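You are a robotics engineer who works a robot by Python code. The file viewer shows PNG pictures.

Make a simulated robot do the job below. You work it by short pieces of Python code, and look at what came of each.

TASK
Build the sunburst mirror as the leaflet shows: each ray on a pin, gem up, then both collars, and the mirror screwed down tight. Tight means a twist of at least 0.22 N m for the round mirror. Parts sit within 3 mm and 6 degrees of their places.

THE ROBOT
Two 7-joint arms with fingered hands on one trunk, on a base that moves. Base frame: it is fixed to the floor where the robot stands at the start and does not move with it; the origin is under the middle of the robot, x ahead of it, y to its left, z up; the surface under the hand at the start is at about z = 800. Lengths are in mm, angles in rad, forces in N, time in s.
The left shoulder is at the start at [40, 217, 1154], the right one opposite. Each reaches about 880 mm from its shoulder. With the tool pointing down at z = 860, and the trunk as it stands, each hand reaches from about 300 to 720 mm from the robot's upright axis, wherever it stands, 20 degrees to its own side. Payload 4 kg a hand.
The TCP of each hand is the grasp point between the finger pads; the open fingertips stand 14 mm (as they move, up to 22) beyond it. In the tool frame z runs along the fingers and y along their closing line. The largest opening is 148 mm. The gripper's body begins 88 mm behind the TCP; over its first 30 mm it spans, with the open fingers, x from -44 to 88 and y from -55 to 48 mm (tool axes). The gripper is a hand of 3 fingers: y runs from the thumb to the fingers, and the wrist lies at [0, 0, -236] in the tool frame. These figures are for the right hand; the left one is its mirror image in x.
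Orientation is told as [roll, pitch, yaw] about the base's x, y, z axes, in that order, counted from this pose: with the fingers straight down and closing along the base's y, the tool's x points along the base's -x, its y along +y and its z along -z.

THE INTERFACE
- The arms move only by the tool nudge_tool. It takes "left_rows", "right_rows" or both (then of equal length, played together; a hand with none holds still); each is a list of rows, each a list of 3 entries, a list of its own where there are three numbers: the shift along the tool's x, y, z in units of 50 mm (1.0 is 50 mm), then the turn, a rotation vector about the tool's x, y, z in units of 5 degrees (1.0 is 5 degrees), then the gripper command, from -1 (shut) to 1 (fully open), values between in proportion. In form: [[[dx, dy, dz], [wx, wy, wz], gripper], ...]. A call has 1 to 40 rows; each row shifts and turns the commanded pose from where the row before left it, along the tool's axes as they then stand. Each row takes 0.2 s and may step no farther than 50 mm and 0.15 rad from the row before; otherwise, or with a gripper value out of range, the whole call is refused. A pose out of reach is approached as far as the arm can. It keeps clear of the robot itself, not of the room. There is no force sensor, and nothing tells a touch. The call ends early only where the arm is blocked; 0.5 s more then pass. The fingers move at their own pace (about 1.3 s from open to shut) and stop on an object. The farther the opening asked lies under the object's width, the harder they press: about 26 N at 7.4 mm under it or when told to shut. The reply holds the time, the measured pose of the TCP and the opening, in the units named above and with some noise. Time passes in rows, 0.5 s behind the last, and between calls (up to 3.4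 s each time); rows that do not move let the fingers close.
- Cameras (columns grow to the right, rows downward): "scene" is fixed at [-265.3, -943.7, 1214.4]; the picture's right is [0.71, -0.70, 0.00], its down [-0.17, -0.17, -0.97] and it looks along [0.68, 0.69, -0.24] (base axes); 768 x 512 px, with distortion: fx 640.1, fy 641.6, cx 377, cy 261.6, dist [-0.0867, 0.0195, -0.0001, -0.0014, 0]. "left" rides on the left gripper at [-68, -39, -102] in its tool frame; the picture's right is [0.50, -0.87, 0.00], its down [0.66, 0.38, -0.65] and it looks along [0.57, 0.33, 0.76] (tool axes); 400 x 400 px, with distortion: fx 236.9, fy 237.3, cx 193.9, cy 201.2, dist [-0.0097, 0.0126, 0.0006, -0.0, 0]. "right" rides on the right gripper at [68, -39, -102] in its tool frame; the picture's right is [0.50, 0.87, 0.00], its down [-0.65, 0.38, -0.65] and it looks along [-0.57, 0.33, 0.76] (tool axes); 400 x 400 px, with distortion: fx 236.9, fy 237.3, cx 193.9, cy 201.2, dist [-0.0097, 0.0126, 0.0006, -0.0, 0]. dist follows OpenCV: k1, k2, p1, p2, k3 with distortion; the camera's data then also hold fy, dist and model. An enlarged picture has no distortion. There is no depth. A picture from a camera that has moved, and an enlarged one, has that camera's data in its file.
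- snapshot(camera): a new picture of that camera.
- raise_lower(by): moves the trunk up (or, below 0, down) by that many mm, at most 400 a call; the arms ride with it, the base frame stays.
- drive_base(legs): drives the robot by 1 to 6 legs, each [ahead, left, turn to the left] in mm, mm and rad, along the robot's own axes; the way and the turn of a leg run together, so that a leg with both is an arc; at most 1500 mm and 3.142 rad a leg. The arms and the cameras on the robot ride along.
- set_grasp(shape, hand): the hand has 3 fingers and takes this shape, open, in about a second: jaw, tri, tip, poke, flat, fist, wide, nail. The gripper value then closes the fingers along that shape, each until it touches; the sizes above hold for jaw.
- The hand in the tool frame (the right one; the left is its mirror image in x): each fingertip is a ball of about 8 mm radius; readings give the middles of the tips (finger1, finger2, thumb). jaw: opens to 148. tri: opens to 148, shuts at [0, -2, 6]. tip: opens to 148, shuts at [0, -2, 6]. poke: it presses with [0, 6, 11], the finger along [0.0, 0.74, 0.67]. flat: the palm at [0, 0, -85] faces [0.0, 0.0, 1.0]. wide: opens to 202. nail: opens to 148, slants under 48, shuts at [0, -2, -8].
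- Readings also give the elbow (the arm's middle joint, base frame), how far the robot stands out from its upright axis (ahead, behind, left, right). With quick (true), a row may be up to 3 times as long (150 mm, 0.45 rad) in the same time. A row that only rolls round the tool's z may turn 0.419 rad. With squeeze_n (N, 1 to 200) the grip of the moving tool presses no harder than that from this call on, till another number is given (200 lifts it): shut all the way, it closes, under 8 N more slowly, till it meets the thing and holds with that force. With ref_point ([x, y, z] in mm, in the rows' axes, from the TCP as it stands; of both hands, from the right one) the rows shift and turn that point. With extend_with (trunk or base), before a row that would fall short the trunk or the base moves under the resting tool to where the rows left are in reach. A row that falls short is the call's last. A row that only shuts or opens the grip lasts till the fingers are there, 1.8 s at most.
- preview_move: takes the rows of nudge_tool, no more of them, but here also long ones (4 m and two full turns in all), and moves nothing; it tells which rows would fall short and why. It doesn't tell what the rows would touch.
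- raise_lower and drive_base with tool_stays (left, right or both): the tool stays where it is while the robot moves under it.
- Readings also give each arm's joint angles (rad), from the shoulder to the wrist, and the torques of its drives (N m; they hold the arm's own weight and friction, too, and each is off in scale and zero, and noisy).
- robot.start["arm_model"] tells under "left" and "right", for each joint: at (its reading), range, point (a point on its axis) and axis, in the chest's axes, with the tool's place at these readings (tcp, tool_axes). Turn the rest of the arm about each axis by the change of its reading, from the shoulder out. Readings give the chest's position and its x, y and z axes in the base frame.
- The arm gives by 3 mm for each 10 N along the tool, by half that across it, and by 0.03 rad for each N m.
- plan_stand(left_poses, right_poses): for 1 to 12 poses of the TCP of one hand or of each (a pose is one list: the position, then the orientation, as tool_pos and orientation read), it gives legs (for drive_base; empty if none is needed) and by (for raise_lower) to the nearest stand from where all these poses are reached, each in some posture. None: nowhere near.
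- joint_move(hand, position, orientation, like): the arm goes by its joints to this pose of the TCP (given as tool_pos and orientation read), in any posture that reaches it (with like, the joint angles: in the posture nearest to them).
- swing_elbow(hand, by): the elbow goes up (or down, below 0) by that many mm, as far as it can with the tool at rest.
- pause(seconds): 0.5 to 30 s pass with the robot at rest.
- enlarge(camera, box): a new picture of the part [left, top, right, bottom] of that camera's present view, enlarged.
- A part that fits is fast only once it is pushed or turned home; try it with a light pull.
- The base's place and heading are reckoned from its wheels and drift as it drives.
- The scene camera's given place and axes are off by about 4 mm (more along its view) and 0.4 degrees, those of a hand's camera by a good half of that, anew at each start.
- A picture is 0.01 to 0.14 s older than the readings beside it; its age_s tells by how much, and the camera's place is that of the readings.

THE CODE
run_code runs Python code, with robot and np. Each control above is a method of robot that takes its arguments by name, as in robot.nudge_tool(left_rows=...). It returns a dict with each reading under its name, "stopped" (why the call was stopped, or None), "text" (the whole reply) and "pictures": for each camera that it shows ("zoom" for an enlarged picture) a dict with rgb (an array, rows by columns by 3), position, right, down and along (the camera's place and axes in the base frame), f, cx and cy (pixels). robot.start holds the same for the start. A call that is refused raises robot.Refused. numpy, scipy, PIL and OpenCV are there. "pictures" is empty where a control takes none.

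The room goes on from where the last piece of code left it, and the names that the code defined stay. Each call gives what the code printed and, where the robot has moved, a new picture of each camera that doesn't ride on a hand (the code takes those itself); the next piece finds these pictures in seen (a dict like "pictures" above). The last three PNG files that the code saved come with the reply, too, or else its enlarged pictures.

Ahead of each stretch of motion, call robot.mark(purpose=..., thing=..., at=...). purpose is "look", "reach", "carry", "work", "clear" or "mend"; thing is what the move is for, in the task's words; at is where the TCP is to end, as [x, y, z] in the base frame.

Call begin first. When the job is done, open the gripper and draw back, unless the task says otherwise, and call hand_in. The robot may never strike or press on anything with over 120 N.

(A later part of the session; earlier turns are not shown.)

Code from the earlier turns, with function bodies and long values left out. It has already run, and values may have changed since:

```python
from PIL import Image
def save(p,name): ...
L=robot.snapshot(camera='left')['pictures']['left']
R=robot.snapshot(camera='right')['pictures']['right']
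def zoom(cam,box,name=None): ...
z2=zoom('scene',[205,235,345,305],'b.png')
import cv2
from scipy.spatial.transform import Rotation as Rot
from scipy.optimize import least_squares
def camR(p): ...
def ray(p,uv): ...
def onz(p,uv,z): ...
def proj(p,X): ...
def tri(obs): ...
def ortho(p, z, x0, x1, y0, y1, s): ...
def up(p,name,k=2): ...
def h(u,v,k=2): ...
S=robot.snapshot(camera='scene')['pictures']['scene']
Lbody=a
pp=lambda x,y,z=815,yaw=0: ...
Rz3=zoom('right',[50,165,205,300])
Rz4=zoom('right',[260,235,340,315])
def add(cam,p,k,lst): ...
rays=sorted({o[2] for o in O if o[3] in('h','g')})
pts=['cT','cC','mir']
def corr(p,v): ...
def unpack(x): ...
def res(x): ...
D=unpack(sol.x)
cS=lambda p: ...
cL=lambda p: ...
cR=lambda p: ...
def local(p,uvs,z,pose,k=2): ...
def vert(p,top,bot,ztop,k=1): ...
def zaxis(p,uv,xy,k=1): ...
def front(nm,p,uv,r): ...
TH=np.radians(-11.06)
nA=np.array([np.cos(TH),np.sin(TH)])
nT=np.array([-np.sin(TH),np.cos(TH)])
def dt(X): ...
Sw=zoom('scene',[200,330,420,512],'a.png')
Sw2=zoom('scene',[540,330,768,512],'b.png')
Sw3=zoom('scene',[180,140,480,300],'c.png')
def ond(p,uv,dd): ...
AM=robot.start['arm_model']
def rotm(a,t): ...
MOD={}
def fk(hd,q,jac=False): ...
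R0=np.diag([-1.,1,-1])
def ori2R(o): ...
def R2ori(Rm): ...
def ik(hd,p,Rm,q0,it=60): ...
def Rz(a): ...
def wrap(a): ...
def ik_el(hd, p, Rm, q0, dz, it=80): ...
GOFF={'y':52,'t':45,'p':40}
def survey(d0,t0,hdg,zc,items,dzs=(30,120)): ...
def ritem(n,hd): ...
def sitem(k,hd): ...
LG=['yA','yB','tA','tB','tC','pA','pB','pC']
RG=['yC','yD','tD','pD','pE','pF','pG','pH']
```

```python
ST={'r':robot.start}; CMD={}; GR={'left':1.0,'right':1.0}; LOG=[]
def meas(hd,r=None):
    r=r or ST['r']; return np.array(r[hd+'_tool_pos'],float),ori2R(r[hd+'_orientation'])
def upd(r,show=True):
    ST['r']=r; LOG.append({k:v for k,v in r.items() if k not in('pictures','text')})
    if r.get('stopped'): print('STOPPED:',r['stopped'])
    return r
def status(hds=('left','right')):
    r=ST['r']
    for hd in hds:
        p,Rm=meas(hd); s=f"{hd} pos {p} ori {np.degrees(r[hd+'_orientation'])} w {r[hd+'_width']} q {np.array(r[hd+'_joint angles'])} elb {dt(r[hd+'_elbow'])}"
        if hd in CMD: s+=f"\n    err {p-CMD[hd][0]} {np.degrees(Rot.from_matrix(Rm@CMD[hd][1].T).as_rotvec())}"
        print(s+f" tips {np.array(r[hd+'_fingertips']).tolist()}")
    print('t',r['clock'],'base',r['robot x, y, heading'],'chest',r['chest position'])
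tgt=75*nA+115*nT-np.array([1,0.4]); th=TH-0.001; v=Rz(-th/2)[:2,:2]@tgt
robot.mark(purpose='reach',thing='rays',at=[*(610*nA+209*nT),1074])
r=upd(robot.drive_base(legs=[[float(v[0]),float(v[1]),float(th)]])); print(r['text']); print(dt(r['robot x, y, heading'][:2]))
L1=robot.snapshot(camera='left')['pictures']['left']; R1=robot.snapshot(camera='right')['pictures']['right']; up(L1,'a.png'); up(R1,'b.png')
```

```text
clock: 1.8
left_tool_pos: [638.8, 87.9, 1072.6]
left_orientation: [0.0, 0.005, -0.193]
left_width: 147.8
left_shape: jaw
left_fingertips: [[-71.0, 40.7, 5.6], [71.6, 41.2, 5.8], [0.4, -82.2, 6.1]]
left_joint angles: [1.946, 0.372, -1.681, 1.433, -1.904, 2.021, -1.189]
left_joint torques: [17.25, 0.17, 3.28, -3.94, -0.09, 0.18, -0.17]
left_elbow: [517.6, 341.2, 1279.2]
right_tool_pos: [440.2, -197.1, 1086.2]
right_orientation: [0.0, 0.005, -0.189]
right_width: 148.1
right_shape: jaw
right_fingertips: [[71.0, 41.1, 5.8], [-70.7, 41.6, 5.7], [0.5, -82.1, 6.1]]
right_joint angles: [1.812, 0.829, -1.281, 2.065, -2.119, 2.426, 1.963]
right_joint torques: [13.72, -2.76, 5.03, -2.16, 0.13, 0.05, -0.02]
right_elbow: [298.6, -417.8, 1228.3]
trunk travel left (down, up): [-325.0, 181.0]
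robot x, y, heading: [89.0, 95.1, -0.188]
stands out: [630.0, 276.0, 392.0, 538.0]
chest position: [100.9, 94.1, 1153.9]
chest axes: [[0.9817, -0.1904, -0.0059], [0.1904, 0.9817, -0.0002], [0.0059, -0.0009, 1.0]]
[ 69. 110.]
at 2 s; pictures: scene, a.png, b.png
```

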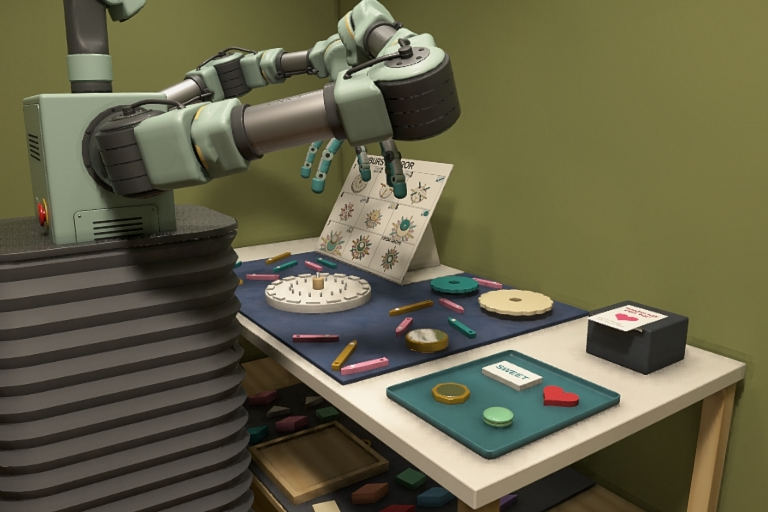

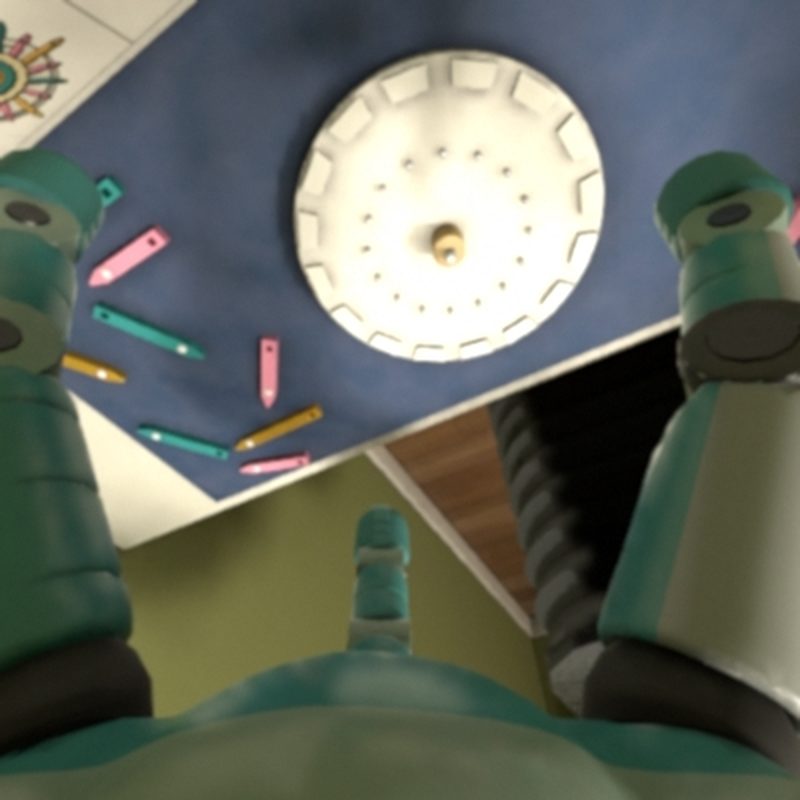

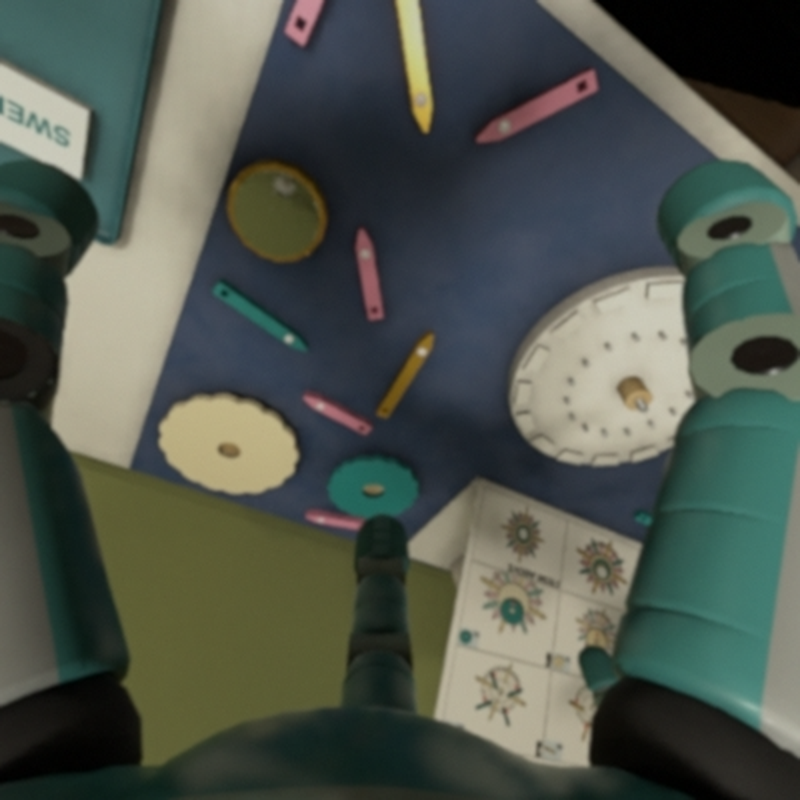

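```python
from scipy.ndimage import map_coordinates, gaussian_filter
GL={'y':82.5,'t':67.5,'p':52.5}; RH=9.0; RW=6.5; HO=3.1
def seg(a,b,step,w,margin=0.8):
    a=np.array(a,float);b=np.array(b,float);Ln=np.linalg.norm(b-a);t=(b-a)/Ln
    if Ln<2*margin+0.3: s=np.array([Ln/2])
    else: s=np.linspace(margin,Ln-margin,max(2,int((Ln-2*margin)/step)+1))
    return [(a+t*x,t,w) for x in s]
def circ(c,r,n,w,a0=0,a1=2*np.pi):
    return [(np.array(c,float)+r*np.array([np.cos(a),np.sin(a),0]),np.array([-np.sin(a),np.cos(a),0]),w) for a in a0+(np.arange(n)+.5)/n*(a1-a0)]
def prism(poly,z1,z0,cam,step,wtop=0.4,wbot=1.,wsil=1.):
    E=[]
    for i in range(len(poly)):
        a=np.array(poly[i]);b=np.array(poly[(i+1)%len(poly)]);n=np.array([b[1]-a[1],a[0]-b[0]]);n=n/np.linalg.norm(n)
        v=(cam[:2]-(a+b)/2)@n/(cam[2]-z1)
        if v>0.12: E+=seg([*a,z0],[*b,z0],step,wbot)+(seg([*a,z1],[*b,z1],step,wtop) if wtop else [])
        elif v>0: E+=seg([*a,z0],[*b,z0],step,wbot*.5)
        else: E+=seg([*a,z1],[*b,z1],step,wsil)
    return E
def ray_poly(c): g=GL[c]; return [(-9,-RW),(g+5,-RW),(g+20,-1.35),(g+20,1.35),(g+5,RW),(-9,RW)]
def ray_model(c):
    def f(cam):
        E=prism(ray_poly(c),0,-RH,cam,2.0,wbot=.6)
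        q=[(-HO,-HO),(HO,-HO),(HO,HO),(-HO,HO)]
        for i in range(4): E+=seg([*q[i],0],[*q[(i+1)%4],0],0.8,1.3)
        E+=circ([GL[c],0,0.3],3.8,12,.5)
        return E
    return f
PINR=2.3; PINH=8.6
def cyl(c,r,z0,z1,cam,w,n=8,bot=True,top=True,step=1.5):
    c=np.array(c,float); v=cam[:2]-c; dist=np.linalg.norm(v); a=np.arctan2(v[1],v[0]); E=[]
    if top: E+=circ([*c,z1],r,n,w,a+np.pi/2,a+3*np.pi/2)
    if bot: E+=circ([*c,z0],r,n,w*.6,a-np.pi/2,a+np.pi/2)
    if dist/(cam[2]-z1)>0.15 and dist>2*r:
        for s in(-1,1):
            b=a+s*np.arccos(r/dist); p=c+r*np.array([np.cos(b),np.sin(b)]); E+=seg([*p,z0],[*p,z1],step,w)
    return E
BI,BO,SL=96.,110.,7.0
def block(k):
    a=k*np.pi/8; b=a+np.pi/8; u=lambda t:np.array([np.cos(t),np.sin(t)]); n=lambda t:np.array([-np.sin(t),np.cos(t)])
    return [u(a)*BI+n(a)*SL,u(a)*BO+n(a)*SL,u(b)*BO-n(b)*SL,u(b)*BI-n(b)*SL]
def base_model(skip=(),blocks=True,rim=True,pins=True):
    def f(cam):
        E=[]
        for k in range(16):
            a=k*np.pi/8
            if pins and k not in skip: E+=cyl(60*np.array([np.cos(a),np.sin(a)]),PINR,0,PINH-0.9,cam,1.,n=5)
            if blocks: E+=prism(block(k),4,0,cam,3.5,wtop=.5,wbot=.3,wsil=.7)
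        E+=cyl([0,0],12,0,23.3,cam,.7,n=14,step=3)
        if rim:
            for e in circ([0,0,-0.7],112,120,.5):
                n=e[0][:2]/112; v=(cam[:2]-e[0][:2])@n
                if v<-5: E.append(e)
                elif v>5: E.append((e[0]+[0,0,-16.6],e[1],.3))
        return E
    return f
def prep(p):
    if '_g' not in p:
        im=np.sqrt(np.asarray(p['rgb']).astype(float)/255)*255
        p['_g']=[gaussian_filter(im[...,c],0.8) for c in range(3)]
    return p['_g']
def caps_occl(o,X,caps):
    m=np.zeros(len(X),bool)
    for a,b,r in caps:
        for s in np.linspace(0,1,max(2,int(np.linalg.norm(b-a)/4))):
            c=a+(b-a)*s; d=X-o; Ln=np.linalg.norm(d,axis=1); d=d/Ln[:,None]; t=np.clip(d@(c-o),0,Ln)
            m|=np.linalg.norm(o+d*t[:,None]-c,axis=1)<r
    return m
def profiles(p,uv,nn,R):
    G=prep(p); s=np.arange(-R-1,R+1.01,0.5); tt=np.stack([-nn[:,1],nn[:,0]],1); acc=0
    for o in(-1.2,0,1.2):
        P=uv[:,None,:]+s[None,:,None]*nn[:,None,:]+o*tt[:,None,:]
        acc=acc+np.stack([map_coordinates(g,[P[...,1],P[...,0]],order=1,mode='nearest') for g in G],-1)/3
    return s[1:-1],np.linalg.norm(acc[:,2:]-acc[:,:-2],axis=2)
def posed(T,x): return T[0]+x[:3],Rot.from_rotvec(x[3:]).as_matrix()@T[1]
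def fit(pics,model,T0,sig,caps=(),coarse=3.0,keep=None,radii=(1.2,0.8,0.6,0.6),zs=(0,)):
    # T0=(pos,R) in the base frame; sig: prior sigmas (3 mm,3 rad); radii in mm
    sig=np.array(sig,float); x=np.zeros(6)
    def samples(x):
        t,Rm=posed(T0,x); out=[]
        for p in pics:
            o=np.array(p['position'],float); E=model(Rm.T@(o-t)); P=np.array([e[0] for e in E]);Tn=np.array([e[1] for e in E]);w=np.array([e[2] for e in E])
            X=P@Rm.T+t; dep=(X-o)@camR(p)[2]; uv=proj(p,X); H,W=p['rgb'].shape[:2]
            ok=(dep>20)&(uv[:,0]>4)&(uv[:,0]<W-5)&(uv[:,1]>4)&(uv[:,1]<H-5)
            if keep is not None: ok&=keep(P)
            if ok.sum() and len(caps): ok[ok]=~caps_occl(o,X[ok],caps)
            if ok.sum()<3: continue
            P,Tn,w,X,uv=P[ok],Tn[ok],w[ok],X[ok],uv[ok]; tg=proj(p,X+0.1*Tn@Rm.T)-uv; tg/=np.linalg.norm(tg,axis=1)[:,None]
            out.append(dict(p=p,P=P,w=w,uv=uv,n=np.stack([-tg[:,1],tg[:,0]],1),sc=p['f']/np.median(dep[ok])))
        return out
    def offs(s,x):
        t,Rm=posed(T0,x); return ((proj(s['p'],s['P']@Rm.T+t)-s['uv'])*s['n']).sum(1)
    if coarse:
        Ss=samples(x); g=np.arange(-coarse,coarse+.01,0.3); best=(-1,None)
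        for s in Ss:
            s['s'],s['g']=profiles(s['p'],s['uv'],s['n'],int((coarse*1.6+3)*s['sc'])+3); s['g']=np.sqrt(gaussian_filter(s['g'],(0,0.25*s['sc']*2)))
            s['J']=np.stack([offs(s,e*dv)/dv for e,dv in zip(np.eye(6),[.1]*3+[1e-3]*3)],1)
        ang=np.linspace(-2,2,7)*min(sig[5],0.012)
        C=np.array([[a,b,z,0,0,c] for a in g for b in g for c in ang for z in zs]); sc=np.zeros(len(C))
        for s in Ss:
            for j in range(0,len(C),2000):
                idx=np.clip(np.round((C[j:j+2000]@s['J'].T-s['s'][0])*2).astype(int),0,len(s['s'])-1)
                sc[j:j+2000]+=(s['g'][np.arange(len(s['w']))[None,:],idx]*s['w']).sum(1)
        x=C[np.argmax(sc)].copy()
    for rad in radii:
        Ss=samples(x)
        for s in Ss:
            R=max(2.5,rad*s['sc']); ss,g=profiles(s['p'],s['uv'],s['n'],int(R)+1)
            pk=np.zeros_like(g,bool); pk[:,1:-1]=(g[:,1:-1]>=g[:,2:])&(g[:,1:-1]>g[:,:-2])
            scr=g*pk*np.exp(-0.5*(ss/(R*.7))**2); i=np.clip(scr.argmax(1),1,len(ss)-2); r_=np.arange(len(i))
            a,b,c=g[r_,i-1],g[r_,i],g[r_,i+1]; s['d']=ss[i]+0.5*np.clip(0.5*(a-c)/np.minimum(a-2*b+c,-1e-6),-1,1)
            s['ww']=s['w']*np.clip((b-1.0)/4,0,1)*(scr.max(1)>0)
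        def rs(x):
            out=[]
            for s in Ss:
                e=(offs(s,x)-s['d'])/np.hypot(0.5,0.12*s['sc']); out.append(np.sign(e)*np.sqrt(2*np.log1p(e*e/2))*np.sqrt(s['ww'])*0.6)
            return np.concatenate(out+[x/sig])
        so=least_squares(rs,x,x_scale=sig); x=so.x
    e=np.concatenate([(offs(s,x)-s['d'])/s['sc'] for s in Ss]); ww=np.concatenate([s['ww'] for s in Ss])
    info=dict(x=x,n=int((ww>0.1).sum()),N=len(ww),mad=float(np.median(np.abs(e[ww>0.1]))),sd=np.sqrt(np.diag(np.linalg.inv(so.jac.T@so.jac))),S=Ss)
    return posed(T0,x),info
def draw(pics,infos,name,k=2):
    ims=[]
    for p in pics:
        im=cv2.resize(np.asarray(p['rgb']).astype(np.uint8),None,fx=k,fy=k,interpolation=cv2.INTER_CUBIC)
        for inf,col in zip(infos,[(255,0,0),(0,0,255),(0,200,0)]*9):
            for s in inf['S']:
                if s['p'] is p:
                    for uv in s['uv']: cv2.circle(im,(int(round(((uv[0]+.5)*k-.5)*8)),int(round(((uv[1]+.5)*k-.5)*8))),7,col,-1,cv2.LINE_AA,3)
        ims.append(im)
    H=max(i.shape[0] for i in ims); Image.fromarray(np.hstack([np.pad(i,((0,H-i.shape[0]),(0,0),(0,0))) for i in ims])).save(name)
# hand-camera corrections, in the camera's own axes
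Rl,Rr=camR(L),camR(R)
CAL={'left':np.r_[Rl@D['L'][:3],Rl@D['L'][3:]],'right':np.r_[Rr@D['R'][:3],Rr@D['R'][3:]]}
def hc(p,hd):
    Rm=camR(p); q=corr(p,np.r_[Rm.T@CAL[hd][:3],Rm.T@CAL[hd][3:]]); q['raw']=p; return q
def snap(cam):
    p=robot.snapshot(camera=cam)['pictures'][cam]; return hc(p,cam) if cam!='scene' else cS(p)
def zoom_at(cam,full,X,pad=8,minw=67):
    uv=proj(full,X); lo=uv.min(0)-pad; hi=uv.max(0)+pad; H,W=full['rgb'].shape[:2]
    w=max(hi[0]-lo[0],(hi[1]-lo[1])*W/H,minw if cam!='scene' else 128); w=min(w,W); hh=w*H/W; c=(lo+hi)/2
    l=np.clip(c[0]-w/2,0,W-w); t=np.clip(c[1]-hh/2,0,H-hh)
    z=zoom(cam,[round(l),round(t),round(l+w),round(t+hh)]); return hc(z,cam) if cam!='scene' else cS(z)
OB={n:(np.r_[D[n][:2],D['zt']],Rz(D[n][2])) for n in rays}; BASE=(np.r_[D['bc'],826.6],Rz(D['ph']))
def yawof(Rm): return np.arctan2(Rm[1,0],Rm[0,0])
def rep(nm,T,i): print(nm,'pos',T[0],'yaw %.2f'%np.degrees(yawof(T[1])),'dx',i['x'][:3],np.degrees(i['x'][3:]),'n',i['n'],i['N'],'mad %.3f'%i['mad'],'sd',i['sd'][:3],np.degrees(i['sd'][3:]))
fl=hc(L1,'left'); fr=hc(R1,'right')
ring=lambda r,z=0:np.array([BASE[0]+[r*np.cos(a),r*np.sin(a),z] for a in np.linspace(0,6.28,16)])
zb=zoom_at('left',fl,ring(114)); zb2=zoom_at('left',fl,ring(64))
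T,i=fit([zb,zb2],base_model(),BASE,[10,10,3,.005,.005,.02],coarse=9); rep('base',T,i); draw([zb,zb2],[i],'a.png')
def rpts(n,T=None):
    T=T or OB[n]; return np.array([[x,y,z] for x,y in ray_poly(n[0]) for z in(0,-9)])@T[1].T+T[0]
ps=[];ii=[]
for n,hd,f in [('pB','left',fl),('yB','left',fl),('pF','right',fr),('yC','right',fr)]:
    z=zoom_at(hd,f,rpts(n)); T,i=fit([z],ray_model(n[0]),OB[n],[10,10,.3,.001,.001,.03],coarse=9); rep(n,T,i); ps.append(z); ii.append(i)
draw(ps[:2],ii,'b.png'); draw(ps[2:],ii,'c.png')
```

```text
base pos [561.83  95.69 829.51] yaw -11.10 dx [0.24 1.22 2.91] [ 0.07  0.24 -0.04] n 1361 1372 mad 0.223 sd [0.06 0.03 0.16] [0.09 0.09 0.03]
pB pos [579.87 282.11 816.56] yaw 128.76 dx [-0.98  1.73  0.24] [0.02 0.02 0.04] n 165 165 mad 0.133 sd [0.12 0.22 0.29] [0.06 0.06 0.1 ]
yB pos [497.68 313.73 816.52] yaw 78.88 dx [-0.85  1.86  0.2 ] [ 0.03 -0.01  0.12] n 218 218 mad 0.062 sd [0.17 0.25 0.28] [0.05 0.06 0.08]
pF pos [366.49 -84.71 816.33] yaw -44.97 dx [-2.14  0.22  0.01] [-0.   0.  -0.2] n 167 167 mad 0.055 sd [0.05 0.11 0.28] [0.06 0.06 0.08]
yC pos [ 677.25 -115.48  816.22] yaw 173.65 dx [-3.02 -0.31 -0.1 ] [ 0.    0.01 -0.07] n 214 214 mad 0.043 sd [0.24 0.1  0.28] [0.06 0.06 0.06]
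at 2 s; pictures: a.png, b.png, c.png
```

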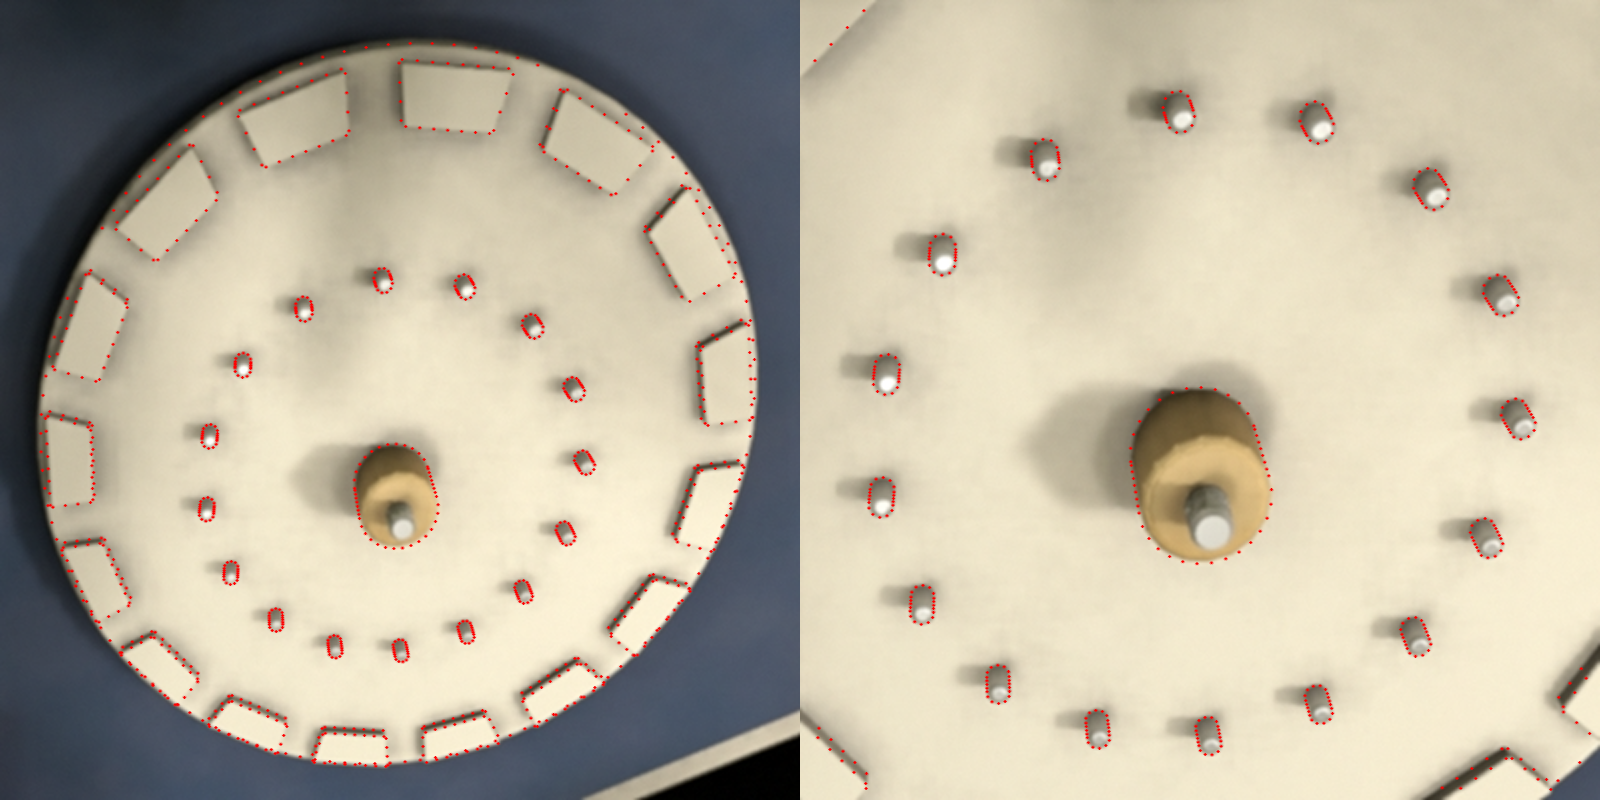

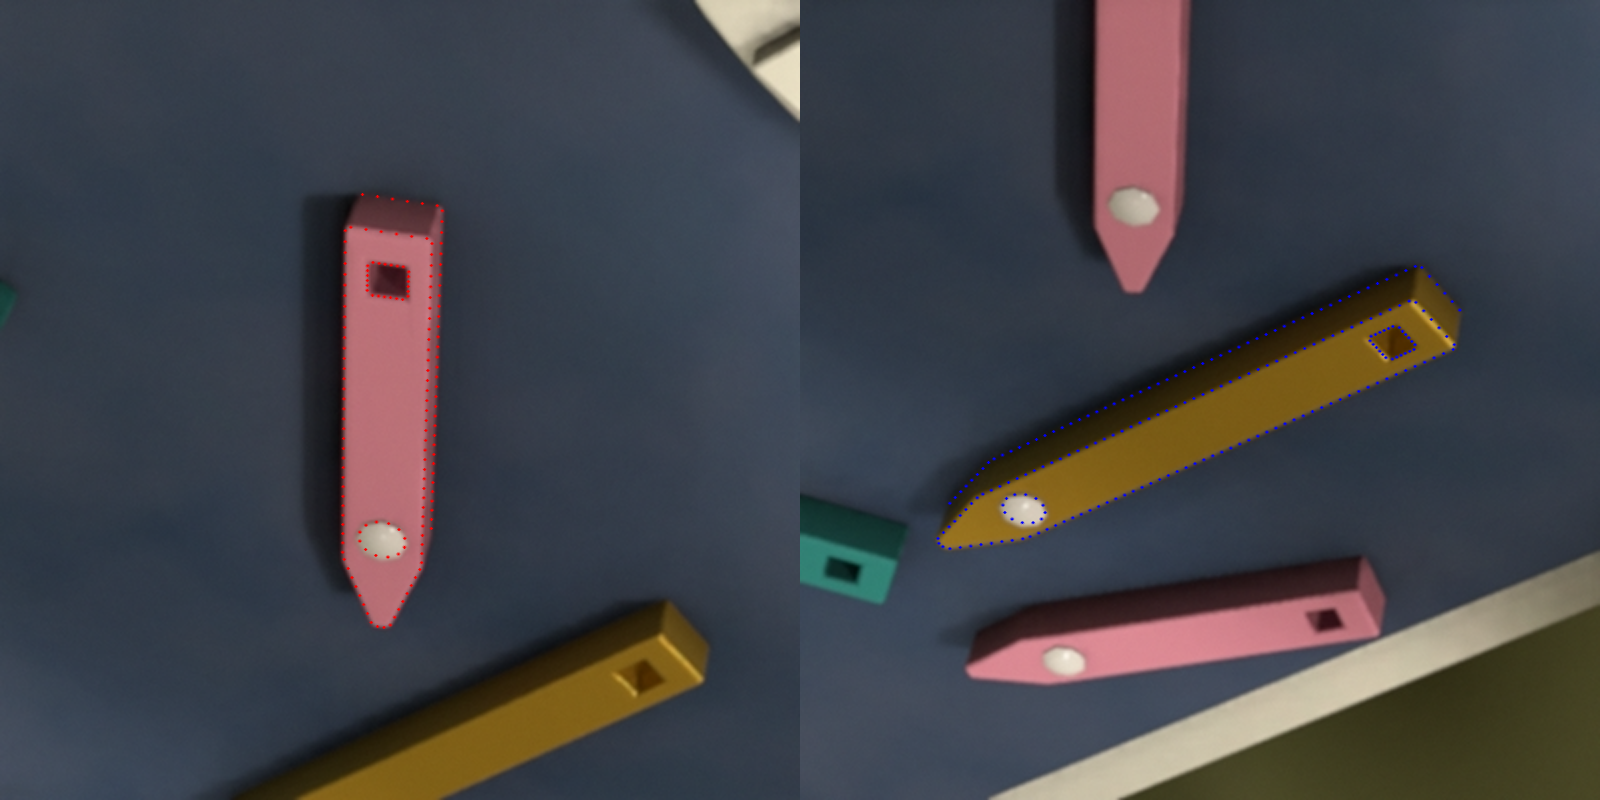

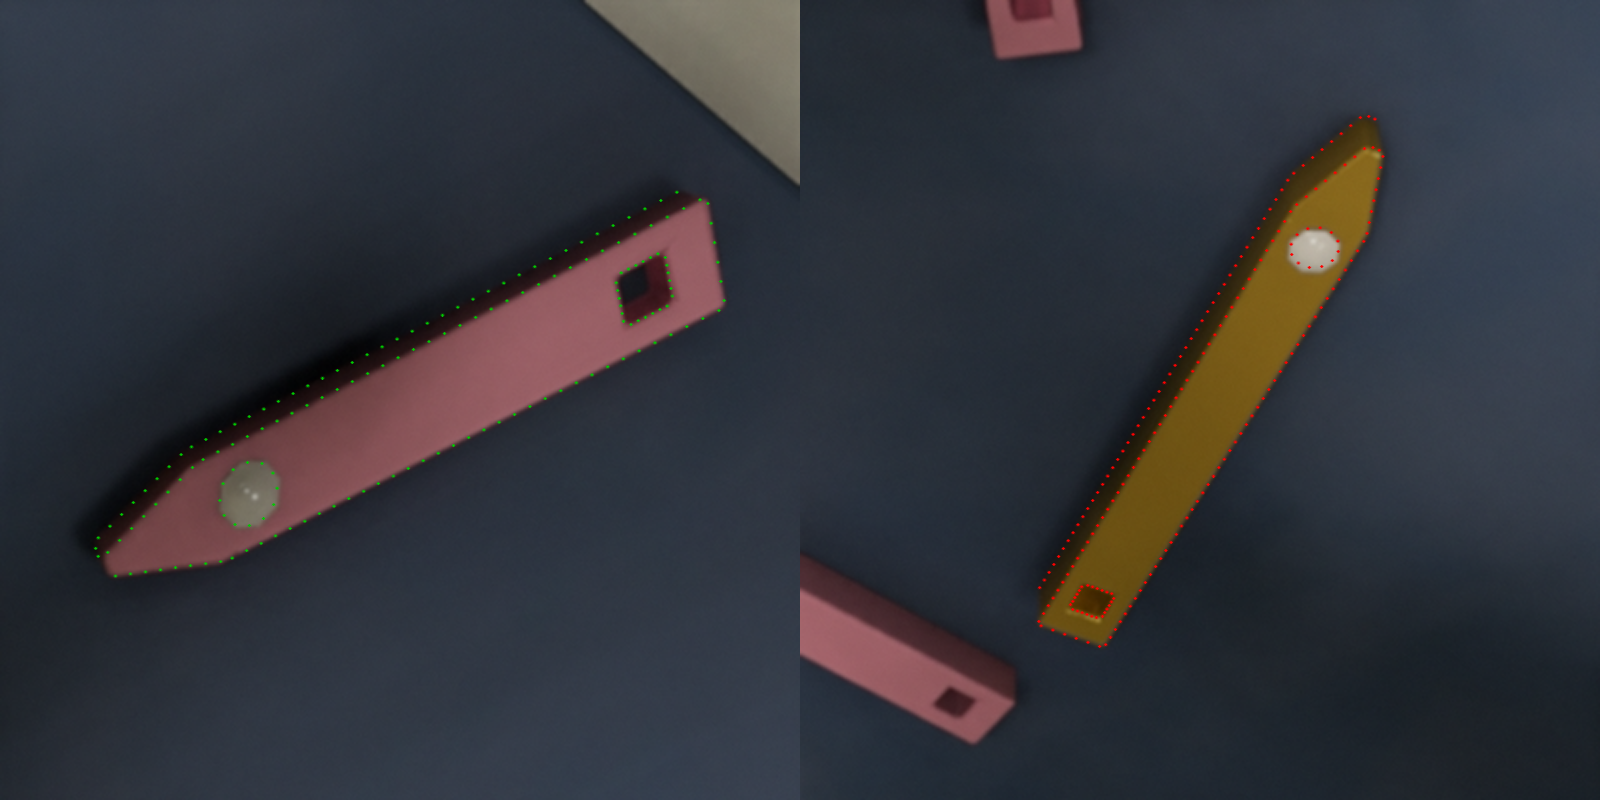

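```python
pinonly=lambda P:(np.hypot(P[:,0],P[:,1])>50)&(np.hypot(P[:,0],P[:,1])<70)
T,i=fit([zb,zb2],base_model(),(np.array([561.8,95.7,828.5]),BASE[1]),[10,10,3,.003,.003,.02],coarse=0,keep=pinonly); rep('pins',T,i); Tb1=T
zq=[zoom_at('left',fl,np.array([T[0]+T[1]@[103*np.cos(a),103*np.sin(a),4]]),minw=67) for a in np.radians([0,100,200,290])]
ims=[]
for z,a in zip(zq,np.radians([0,90,202.5,292.5])):
    # top view at block-top height, ray axis to the right
    s=10; xs=np.arange(85,120,1/s); ys=np.arange(25,-25,-1/s); XX,YY=np.meshgrid(xs,ys)
    X=np.stack([XX.ravel(),YY.ravel(),np.full(XX.size,4.)],1)@(T[1]@Rz(a)).T+T[0]; uv=proj(z,X).reshape(*XX.shape,2).astype(np.float32)
    im=cv2.remap(np.asarray(z['rgb']).astype(np.uint8),uv[...,0],uv[...,1],cv2.INTER_CUBIC)
    for x in(96,110):
        for y in(-7,7): cv2.circle(im,(int((x-85)*s),int((25-y)*s)),2,(255,0,0),-1)
    ims.append(im)
Image.fromarray(np.hstack(ims)).save('a.png')
zs=zoom_at('scene',cS(S),np.array([[562,95,840]]),minw=60)
z=zoom('scene',[290,268,345,305]); save(z,'b.png'); print(z['f'])
```

```text
pins pos [561.78  95.72 829.52] yaw -11.09 dx [-0.02  0.02  1.02] [-0.03  0.03 -0.03] n 634 640 mad 0.131 sd [0.08 0.04 0.2 ] [0.12 0.12 0.03]
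8851.0
at 2 s; pictures: a.png, b.png
```

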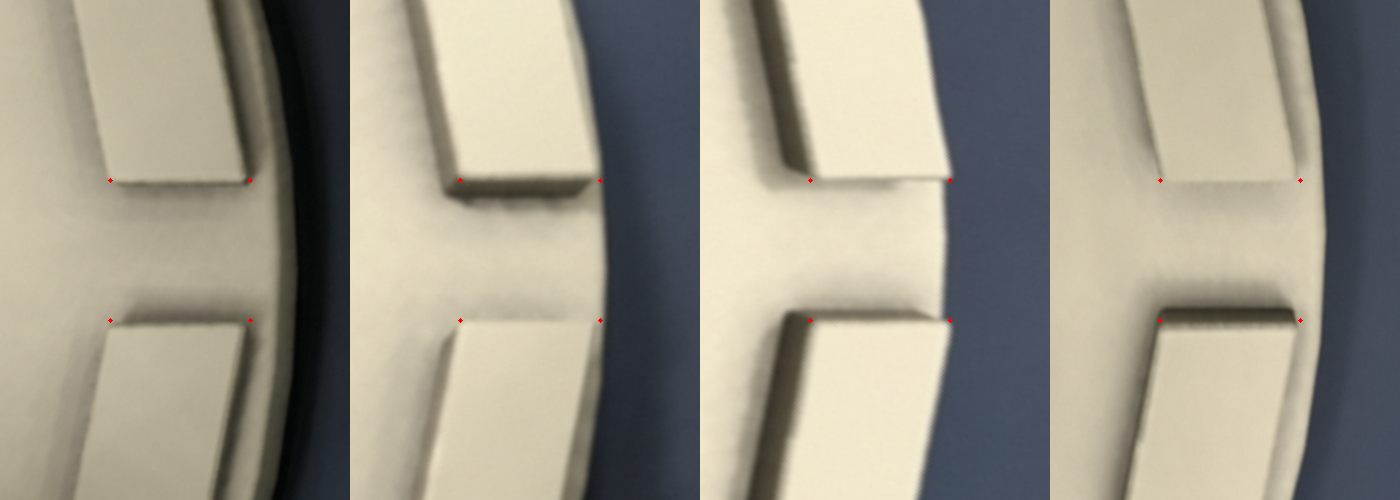

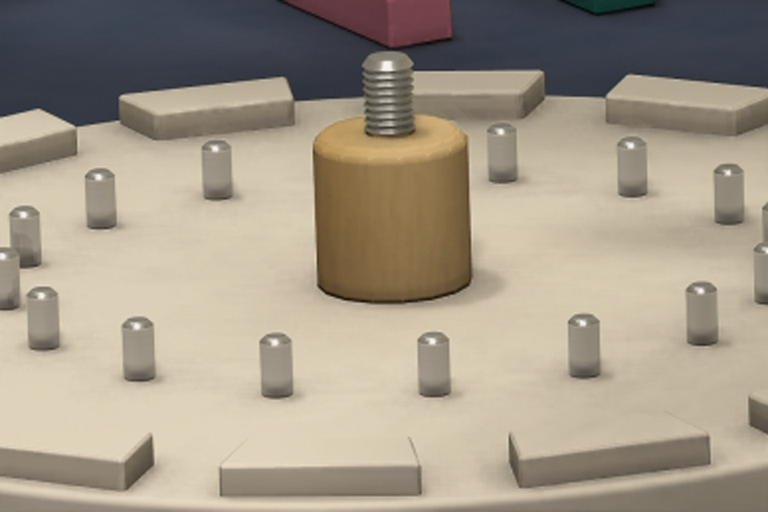

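```python
BI,BO,SL,PINR,PINH,BH=96.2,109.5,7.2,2.4,8.7,4.5
def base_model(skip=(),blocks=True,rim=True,pins=True,post=True):
    def f(cam):
        E=[]
        for k in range(16):
            a=k*np.pi/8
            if pins and k not in skip: E+=cyl(60*np.array([np.cos(a),np.sin(a)]),PINR,0,PINH-1.0,cam,1.,n=5)
            if blocks: E+=prism(block(k),BH,0,cam,3.0,wtop=.7,wbot=.2,wsil=.7)
        if post: E+=cyl([0,0],11.9,0,23.2,cam,.5,n=14,step=3)
        return E
    return f
SG={'left':-1,'right':1}   # side of the tool's x on which the hole end lies
def gcmd(w): return float(np.clip(w/74-1,-1,1))
def q7turn(hd,p1,R1,q=None,p0=None,R0_=None):
    # signed yaw change that keeps the last joint in its range
    r=ST['r']; q=np.array(r[hd+'_joint angles']); pm,Rm=meas(hd); c=np.array(r['chest position']); Rc=np.array(r['chest axes']).T
    dz=r[hd+'_elbow'][2]-pm[2]-236
    q1,e,el=ik_el(hd,Rc.T@(p1-c),Rc.T@R1,q,float(np.clip(dz,-40,150)))
    d0=wrap(yawof(R1)-yawof(Rm)); want=(q1[6]-q[6])*(-SG[hd])
    d=min([d0,d0+2*np.pi,d0-2*np.pi],key=lambda a:abs(a-want)); return d,q1,e
def smooth(pts,n=400,rad=25):
    # polyline with rounded corners
    pts=[np.array(p,float) for p in pts]; out=[pts[0]]
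    for a,b,c in zip(pts,pts[1:],pts[2:]):
        l1=np.linalg.norm(b-a); l2=np.linalg.norm(c-b)
        if min(l1,l2)<1e-6: continue
        r1=min(rad,l1*.5); r2=min(rad*1.6,l2*.5) if l2>l1 else min(rad,l2*.5); r1=min(rad*1.6,l1*.5) if l1>l2 else r1
        p=b+(a-b)/l1*r1; q=b+(c-b)/l2*r2
        out+=[(1-t)**2*p+2*t*(1-t)*b+t*t*q for t in np.linspace(0,1,12)]
    out.append(pts[-1]); out=np.array(out); s=np.r_[0,np.cumsum(np.linalg.norm(np.diff(out,axis=0),axis=1))]
    if s[-1]<1e-9: return np.repeat(out[:1],n,0),0.
    u=np.linspace(0,s[-1],n); return np.stack([np.interp(u,s,out[:,k]) for k in range(3)],1),s[-1]
def path(hd,pts,R1=None,dyaw=None,w=None,v=42,om=0.14,s0=0,s1=0,n=None,start=None,ease=True,g0=None):
    # poses along a rounded polyline; the turn and the grip change run between s0 from the start and s1 before the end
    p0,Ra=start or CMD[hd]; R1=Ra if R1 is None else R1
    if dyaw is None: dyaw=wrap(yawof(R1)-yawof(Ra))
    rest=Rot.from_matrix((Rz(dyaw)@Ra).T@R1).as_rotvec(); P,Ln=smooth([p0]+list(pts)); N=len(P); s=np.linspace(0,Ln,N)
    f=np.clip((s-s0)/max(Ln-s0-s1,1e-9),0,1) if Ln>1e-6 else np.linspace(0,1,N)
    f[-1]=1
    cost=np.r_[0,np.cumsum(np.maximum(np.diff(s)/v,np.diff(f)*np.hypot(dyaw,np.linalg.norm(rest))/om))]
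    m=max(1,int(np.ceil(cost[-1])))
    if ease and m>=2:
        m=max(m+2,n or 0); wt=np.ones(m); wt[0]=wt[-1]=.35
        if m>=4: wt[1]=wt[-2]=.7
    else: m=max(m,n or 0); wt=np.ones(m)
    u=np.cumsum(wt)/wt.sum()*cost[-1]; idx=np.interp(u,cost,np.arange(N)) if cost[-1]>1e-9 else np.full(m,N-1.)
    ga=GR[hd] if g0 is None else g0; gb=ga if w is None else gcmd(w); out=[]
    for j in idx:
        ff=np.interp(j,np.arange(N),f); pj=np.array([np.interp(j,np.arange(N),P[:,k]) for k in range(3)])
        out.append((pj,Rz(dyaw*ff)@Ra@Rot.from_rotvec(rest*ff).as_matrix(),gb if ff>0 else ga))
    return out
def torows(hd,poses):
    p,Rm=CMD[hd]; rows=[]
    for q,Rq,g in poses:
        rows.append([(Rm.T@(q-p)/50).tolist(),(Rot.from_matrix(Rm.T@Rq).as_rotvec()/np.radians(5)).tolist(),float(g)]); p,Rm=q,Rq
    return rows
def run(left=None,right=None,preview=False,**kw):
    PP={k:list(v) for k,v in(('left',left),('right',right)) if v}; n=max(len(v) for v in PP.values())
    for v in PP.values(): v+=[v[-1]]*(n-len(v))
    if preview:
        if n>40: PP={k:[v[int(round(j))] for j in np.linspace(0,n-1,40)] for k,v in PP.items()}
        r=robot.preview_move(**{k+'_rows':torows(k,v) for k,v in PP.items()}); print('preview',n,r['text']); return r
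    for a in range(0,n,40):
        r=upd(robot.nudge_tool(**{k+'_rows':torows(k,v[a:a+40]) for k,v in PP.items()},**kw))
        bad=False
        for k,v in PP.items():
            CMD[k]=v[a:a+40][-1][:2]; GR[k]=v[a:a+40][-1][2]
            if np.linalg.norm(meas(k)[0]-CMD[k][0])>8: bad=True
        if r['stopped'] or bad: print(r['text']); raise RuntimeError('move ended off its aim')
    return r
for hd in('left','right'): CMD[hd]=meas(hd)
XG={'y':43.,'t':43.,'p':39.}; YC=-4.8
def tool_for(hd,T,xg,z):
    # tool pose that has the ray T between the fingers, xg from its hole
    a=yawof(T[1]); Rm=Rz(a+(np.pi if hd=='left' else 0))@R0
    p=T[0]+xg*np.array([np.cos(a),np.sin(a),0])-YC*Rm[:,1]; p[2]=z; return p,Rm
for n in LG: OB[n]=(OB[n][0]+[-0.9,1.7,0],OB[n][1])
for n in RG: OB[n]=(OB[n][0]+[-2.5,0,0],OB[n][1])
pl,Rl_=tool_for('left',OB['yB'],43,880); pr,Rr_=tool_for('right',OB['yD'],43,880)
dl,ql,e=q7turn('left',pl,Rl_); print(np.degrees(dl),ql,e); dr,qr,e=q7turn('right',pr,Rr_); print(np.degrees(dr),qr,e)
PL=path('left',[pl+[20,-30,60],pl],Rl_,dl,w=36); PR=path('right',[pr+[0,0,50],pr],Rr_,dr,w=36,n=len(PL))
run(PL,PR,preview=True);
```

```text
-90.17972749737746 [ 1.04  1.2  -1.07  2.25 -2.42  2.08 -2.86] 0.0004228095651977157
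41.90358369186935 [ 1.18  0.98 -1.25  2.44 -2.46  2.15  1.51] 0.0006067871705982773
preview 14 every row is in reach
left fingertips at the last pose, as now bent (base frame): [[534.0, 277.0, 875.0], [561.0, 417.0, 875.0], [427.0, 371.0, 875.0]]
right fingertips at the last pose, as now bent (base frame): [[287.0, -198.0, 875.0], [409.0, -125.0, 876.0], [411.0, -267.0, 876.0]]
at 2 s; pictures: scene
```

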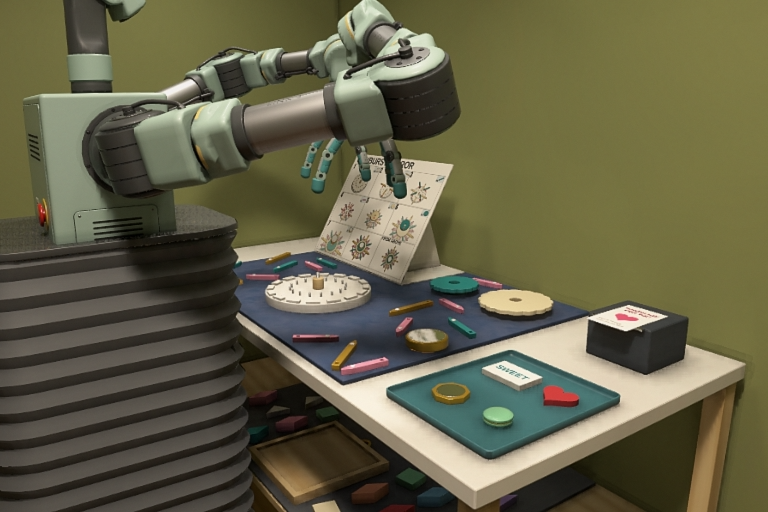

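```python
pl[2]=pr[2]=868
PL=path('left',[pl+[20,-30,60],pl],Rl_,dl,w=36); PR=path('right',[pr+[0,0,50],pr],Rr_,dr,w=36,n=len(PL))
robot.mark(purpose='reach',thing='yellow rays',at=pl.tolist())
run(PL,PR); status()
fl=snap('left'); fr=snap('right'); up(fl,'a.png'); up(fr,'b.png')
zs=zoom_at('scene',cS(S),[pr+[0,0,20],pr-[0,0,65]]); save(zs,'c.png')
```

```text
left pos [506.5 353.4 869.6] ori [   0.     -0.06 -101.24] w 35.5 q [ 1.79  1.22 -2.02  2.27 -2.14  1.59 -2.58] elb [ 265.  661. 1174.]
    err [-4.21 -1.41  1.6 ] [-0.06  0.01 -0.  ] tips [[-21.7, 13.2, 5.5], [21.8, 13.7, 5.4], [0.0, -25.9, 6.0]]
right pos [ 370.  -196.7  868.8] ori [-0.06  0.29 30.94] w 35.7 q [ 1.32  0.99 -1.47  2.44 -2.38  1.96  1.64] elb [ 331. -394. 1102.]
    err [-0.89  1.45  0.8 ] [-0.2   0.22 -0.13] tips [[21.9, 12.9, 5.8], [-22.1, 13.1, 5.5], [-0.1, -25.8, 5.7]]
t 5.9 base [88.9, 95.1, -0.188] chest [97.8, 94.9, 1154.5]
at 6 s; pictures: scene, a.png, b.png, c.png
```

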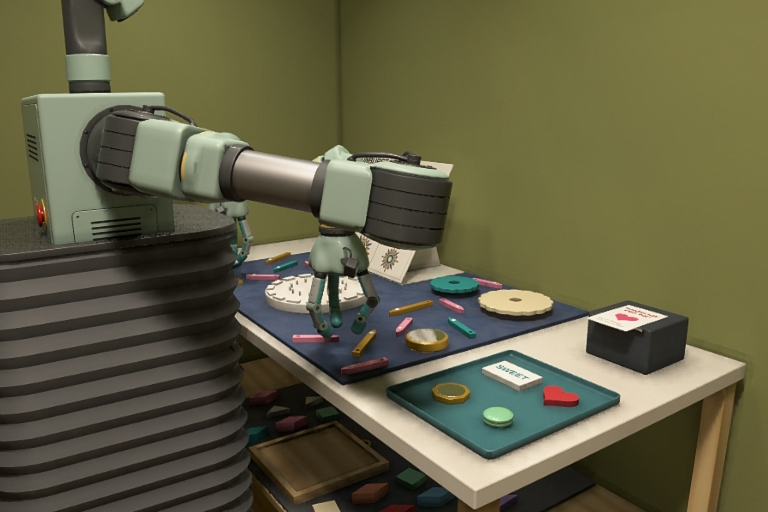

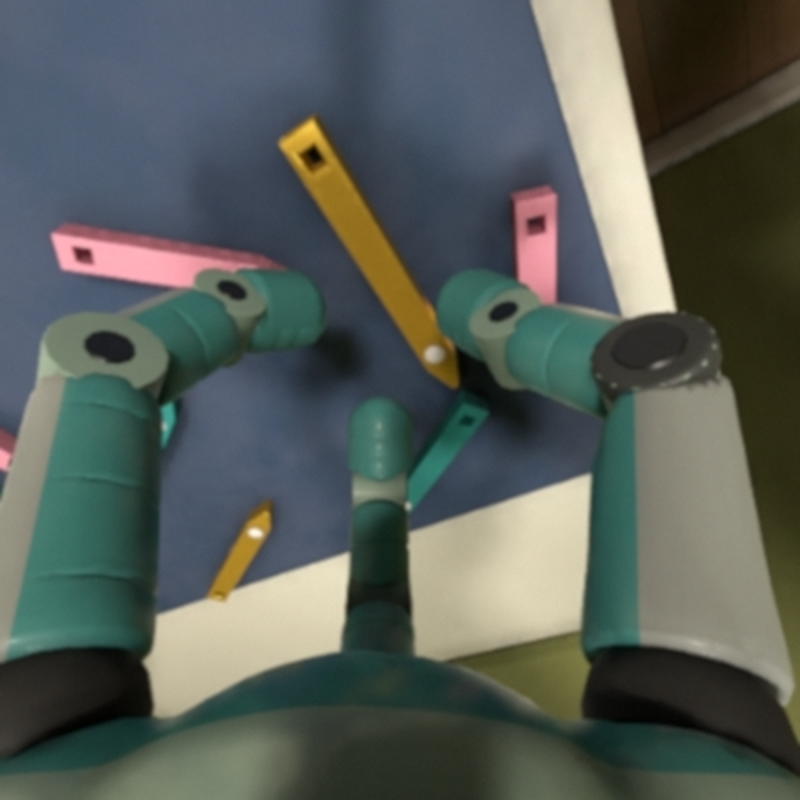

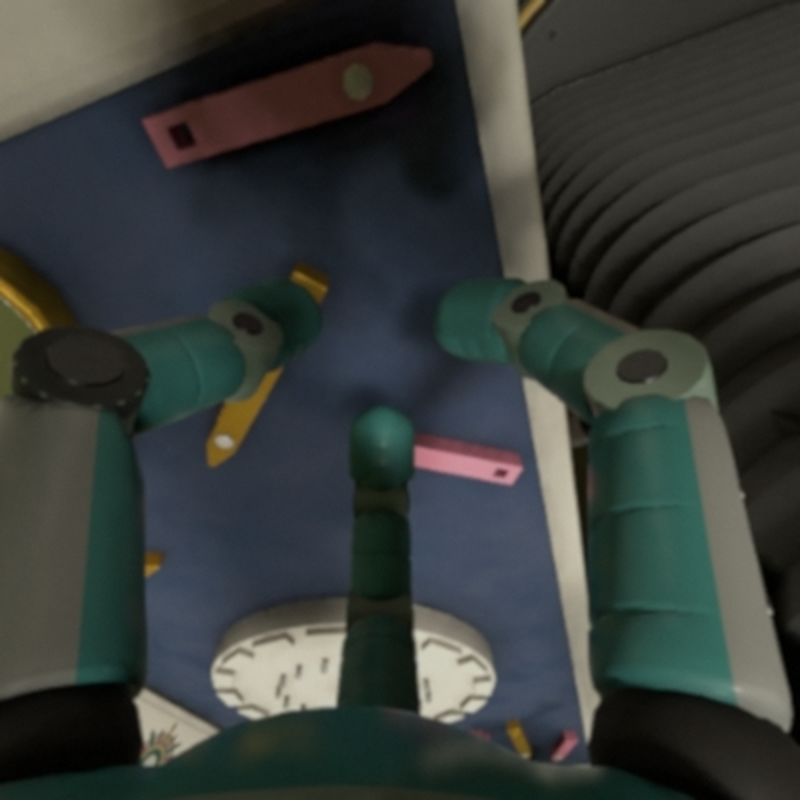

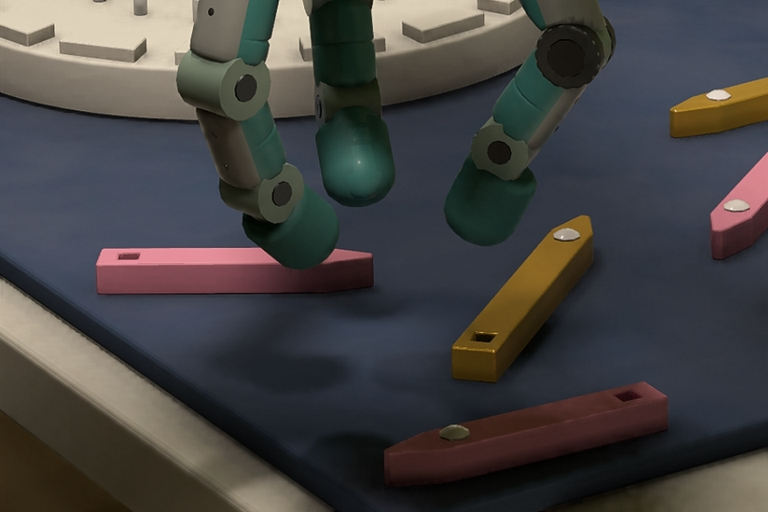

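```python
def tips(hd,r=None):
    r=r or ST['r']; p,Rm=meas(hd,r); return np.array(r[hd+'_fingertips'])@Rm.T+p
def fcaps(hd,r=None,rad=12.5):
    r=r or ST['r']; p,Rm=meas(hd,r); C=[]
    for t in np.array(r[hd+'_fingertips'],float):
        u=np.r_[t[:2],0]; u/=np.linalg.norm(u); k=t+u*30+[0,0,-48]
        C+=[(Rm@t+p,Rm@(t+u*14+[0,0,-18])+p,rad),(Rm@(t+u*14+[0,0,-18])+p,Rm@k+p,rad+1),(Rm@k+p,Rm@(u*38+[0,0,-95])+p,rad+3)]
    return C
hh=onz(zs,(485,337),816.3); gg=onz(zs,(567,234),817.3); print(hh,gg,np.linalg.norm(gg-hh),np.degrees(np.arctan2(*(gg-hh)[1::-1])))
OB['yD']=(hh+[-2.5,0,0],Rz(np.arctan2(*(gg-hh)[1::-1])))
print(proj(zs,tips('right')), zs['f']/((tips('right')-zs['position'])@camR(zs)[2]))
ps=[];ii=[]
for n,hd,f in [('yB','left',fl),('pC','left',fl),('pB','left',fl),('pG','right',fr),('yD','right',fr),('pF','right',fr)]:
    z=zoom_at(hd,f,rpts(n)); T,i=fit([z],ray_model(n[0]),OB[n],[10,10,5,.003,.003,.03],coarse=4,caps=fcaps(hd),zs=(-2,0,2)); rep(n,T,i); ps.append(z); ii.append(i)
draw([ps[0],ps[4]],ii,'a.png')
im=np.asarray(seen['scene']['rgb']).astype(int); d=np.abs(im-np.asarray(S['rgb']).astype(int)).sum(2)
Image.fromarray(np.clip(d[230:400,200:600]*2,0,255).astype(np.uint8)).resize((1200,510)).save('b.png')
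zt_=zoom_at('scene',cS(S),tips('right'),pad=10); im=np.asarray(zt_['rgb']).astype(np.uint8).copy()
for X in tips('right'):
    uv=proj(zt_,X)[0]; cv2.circle(im,(int(uv[0]),int(uv[1])),int(8*zt_['f']/((X-zt_['position'])@camR(zt_)[2])),(255,255,0),1)
Image.fromarray(im[100:420,120:650]).resize((1060,640),Image.LANCZOS).save('c.png')
```

```text
[ 399.2  -207.83  816.3 ] [ 470.55 -166.51  817.3 ] 82.45494419854596 30.07285899430784
[[304.6  217.46]
 [355.59 164.45]
 [466.31 201.43]] [3.72 3.58 3.69]
yB pos [496.3  309.7  817.87] yaw 78.97 dx [-1.32 -3.86  1.55] [0.04 0.01 0.21] n 168 170 mad 0.051 sd [0.13 0.09 0.46] [0.16 0.16 0.07]
pC pos [455.57 372.36 816.55] yaw 61.11 dx [-1.31 -3.47  0.23] [-0.02 -0.01  0.32] n 75 75 mad 0.050 sd [0.05 0.44 0.93] [0.17 0.17 0.36]
pB pos [578.17 278.09 817.82] yaw 128.87 dx [-1.77 -3.99  1.5 ] [0.02 0.   0.15] n 125 127 mad 0.040 sd [0.61 0.12 0.75] [0.17 0.17 0.16]
pG pos [ 397.46 -265.38  817.47] yaw 165.17 dx [2.72 0.71 1.15] [-0.07  0.07 -0.15] n 125 126 mad 0.146 sd [0.14 0.05 0.35] [0.17 0.17 0.09]
yD pos [ 398.69 -206.69  817.18] yaw 29.72 dx [1.99 1.14 0.88] [-0.    0.02 -0.36] n 70 70 mad 0.043 sd [0.25 0.27 0.53] [0.17 0.17 0.13]
pF pos [364.56 -81.21 818.01] yaw -44.91 dx [-1.58  3.73  1.68] [ 0.03 -0.04 -0.14] n 84 109 mad 0.042 sd [0.21 1.11 0.93] [0.17 0.17 0.3 ]
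at 6 s; pictures: a.png, b.png, c.png
```

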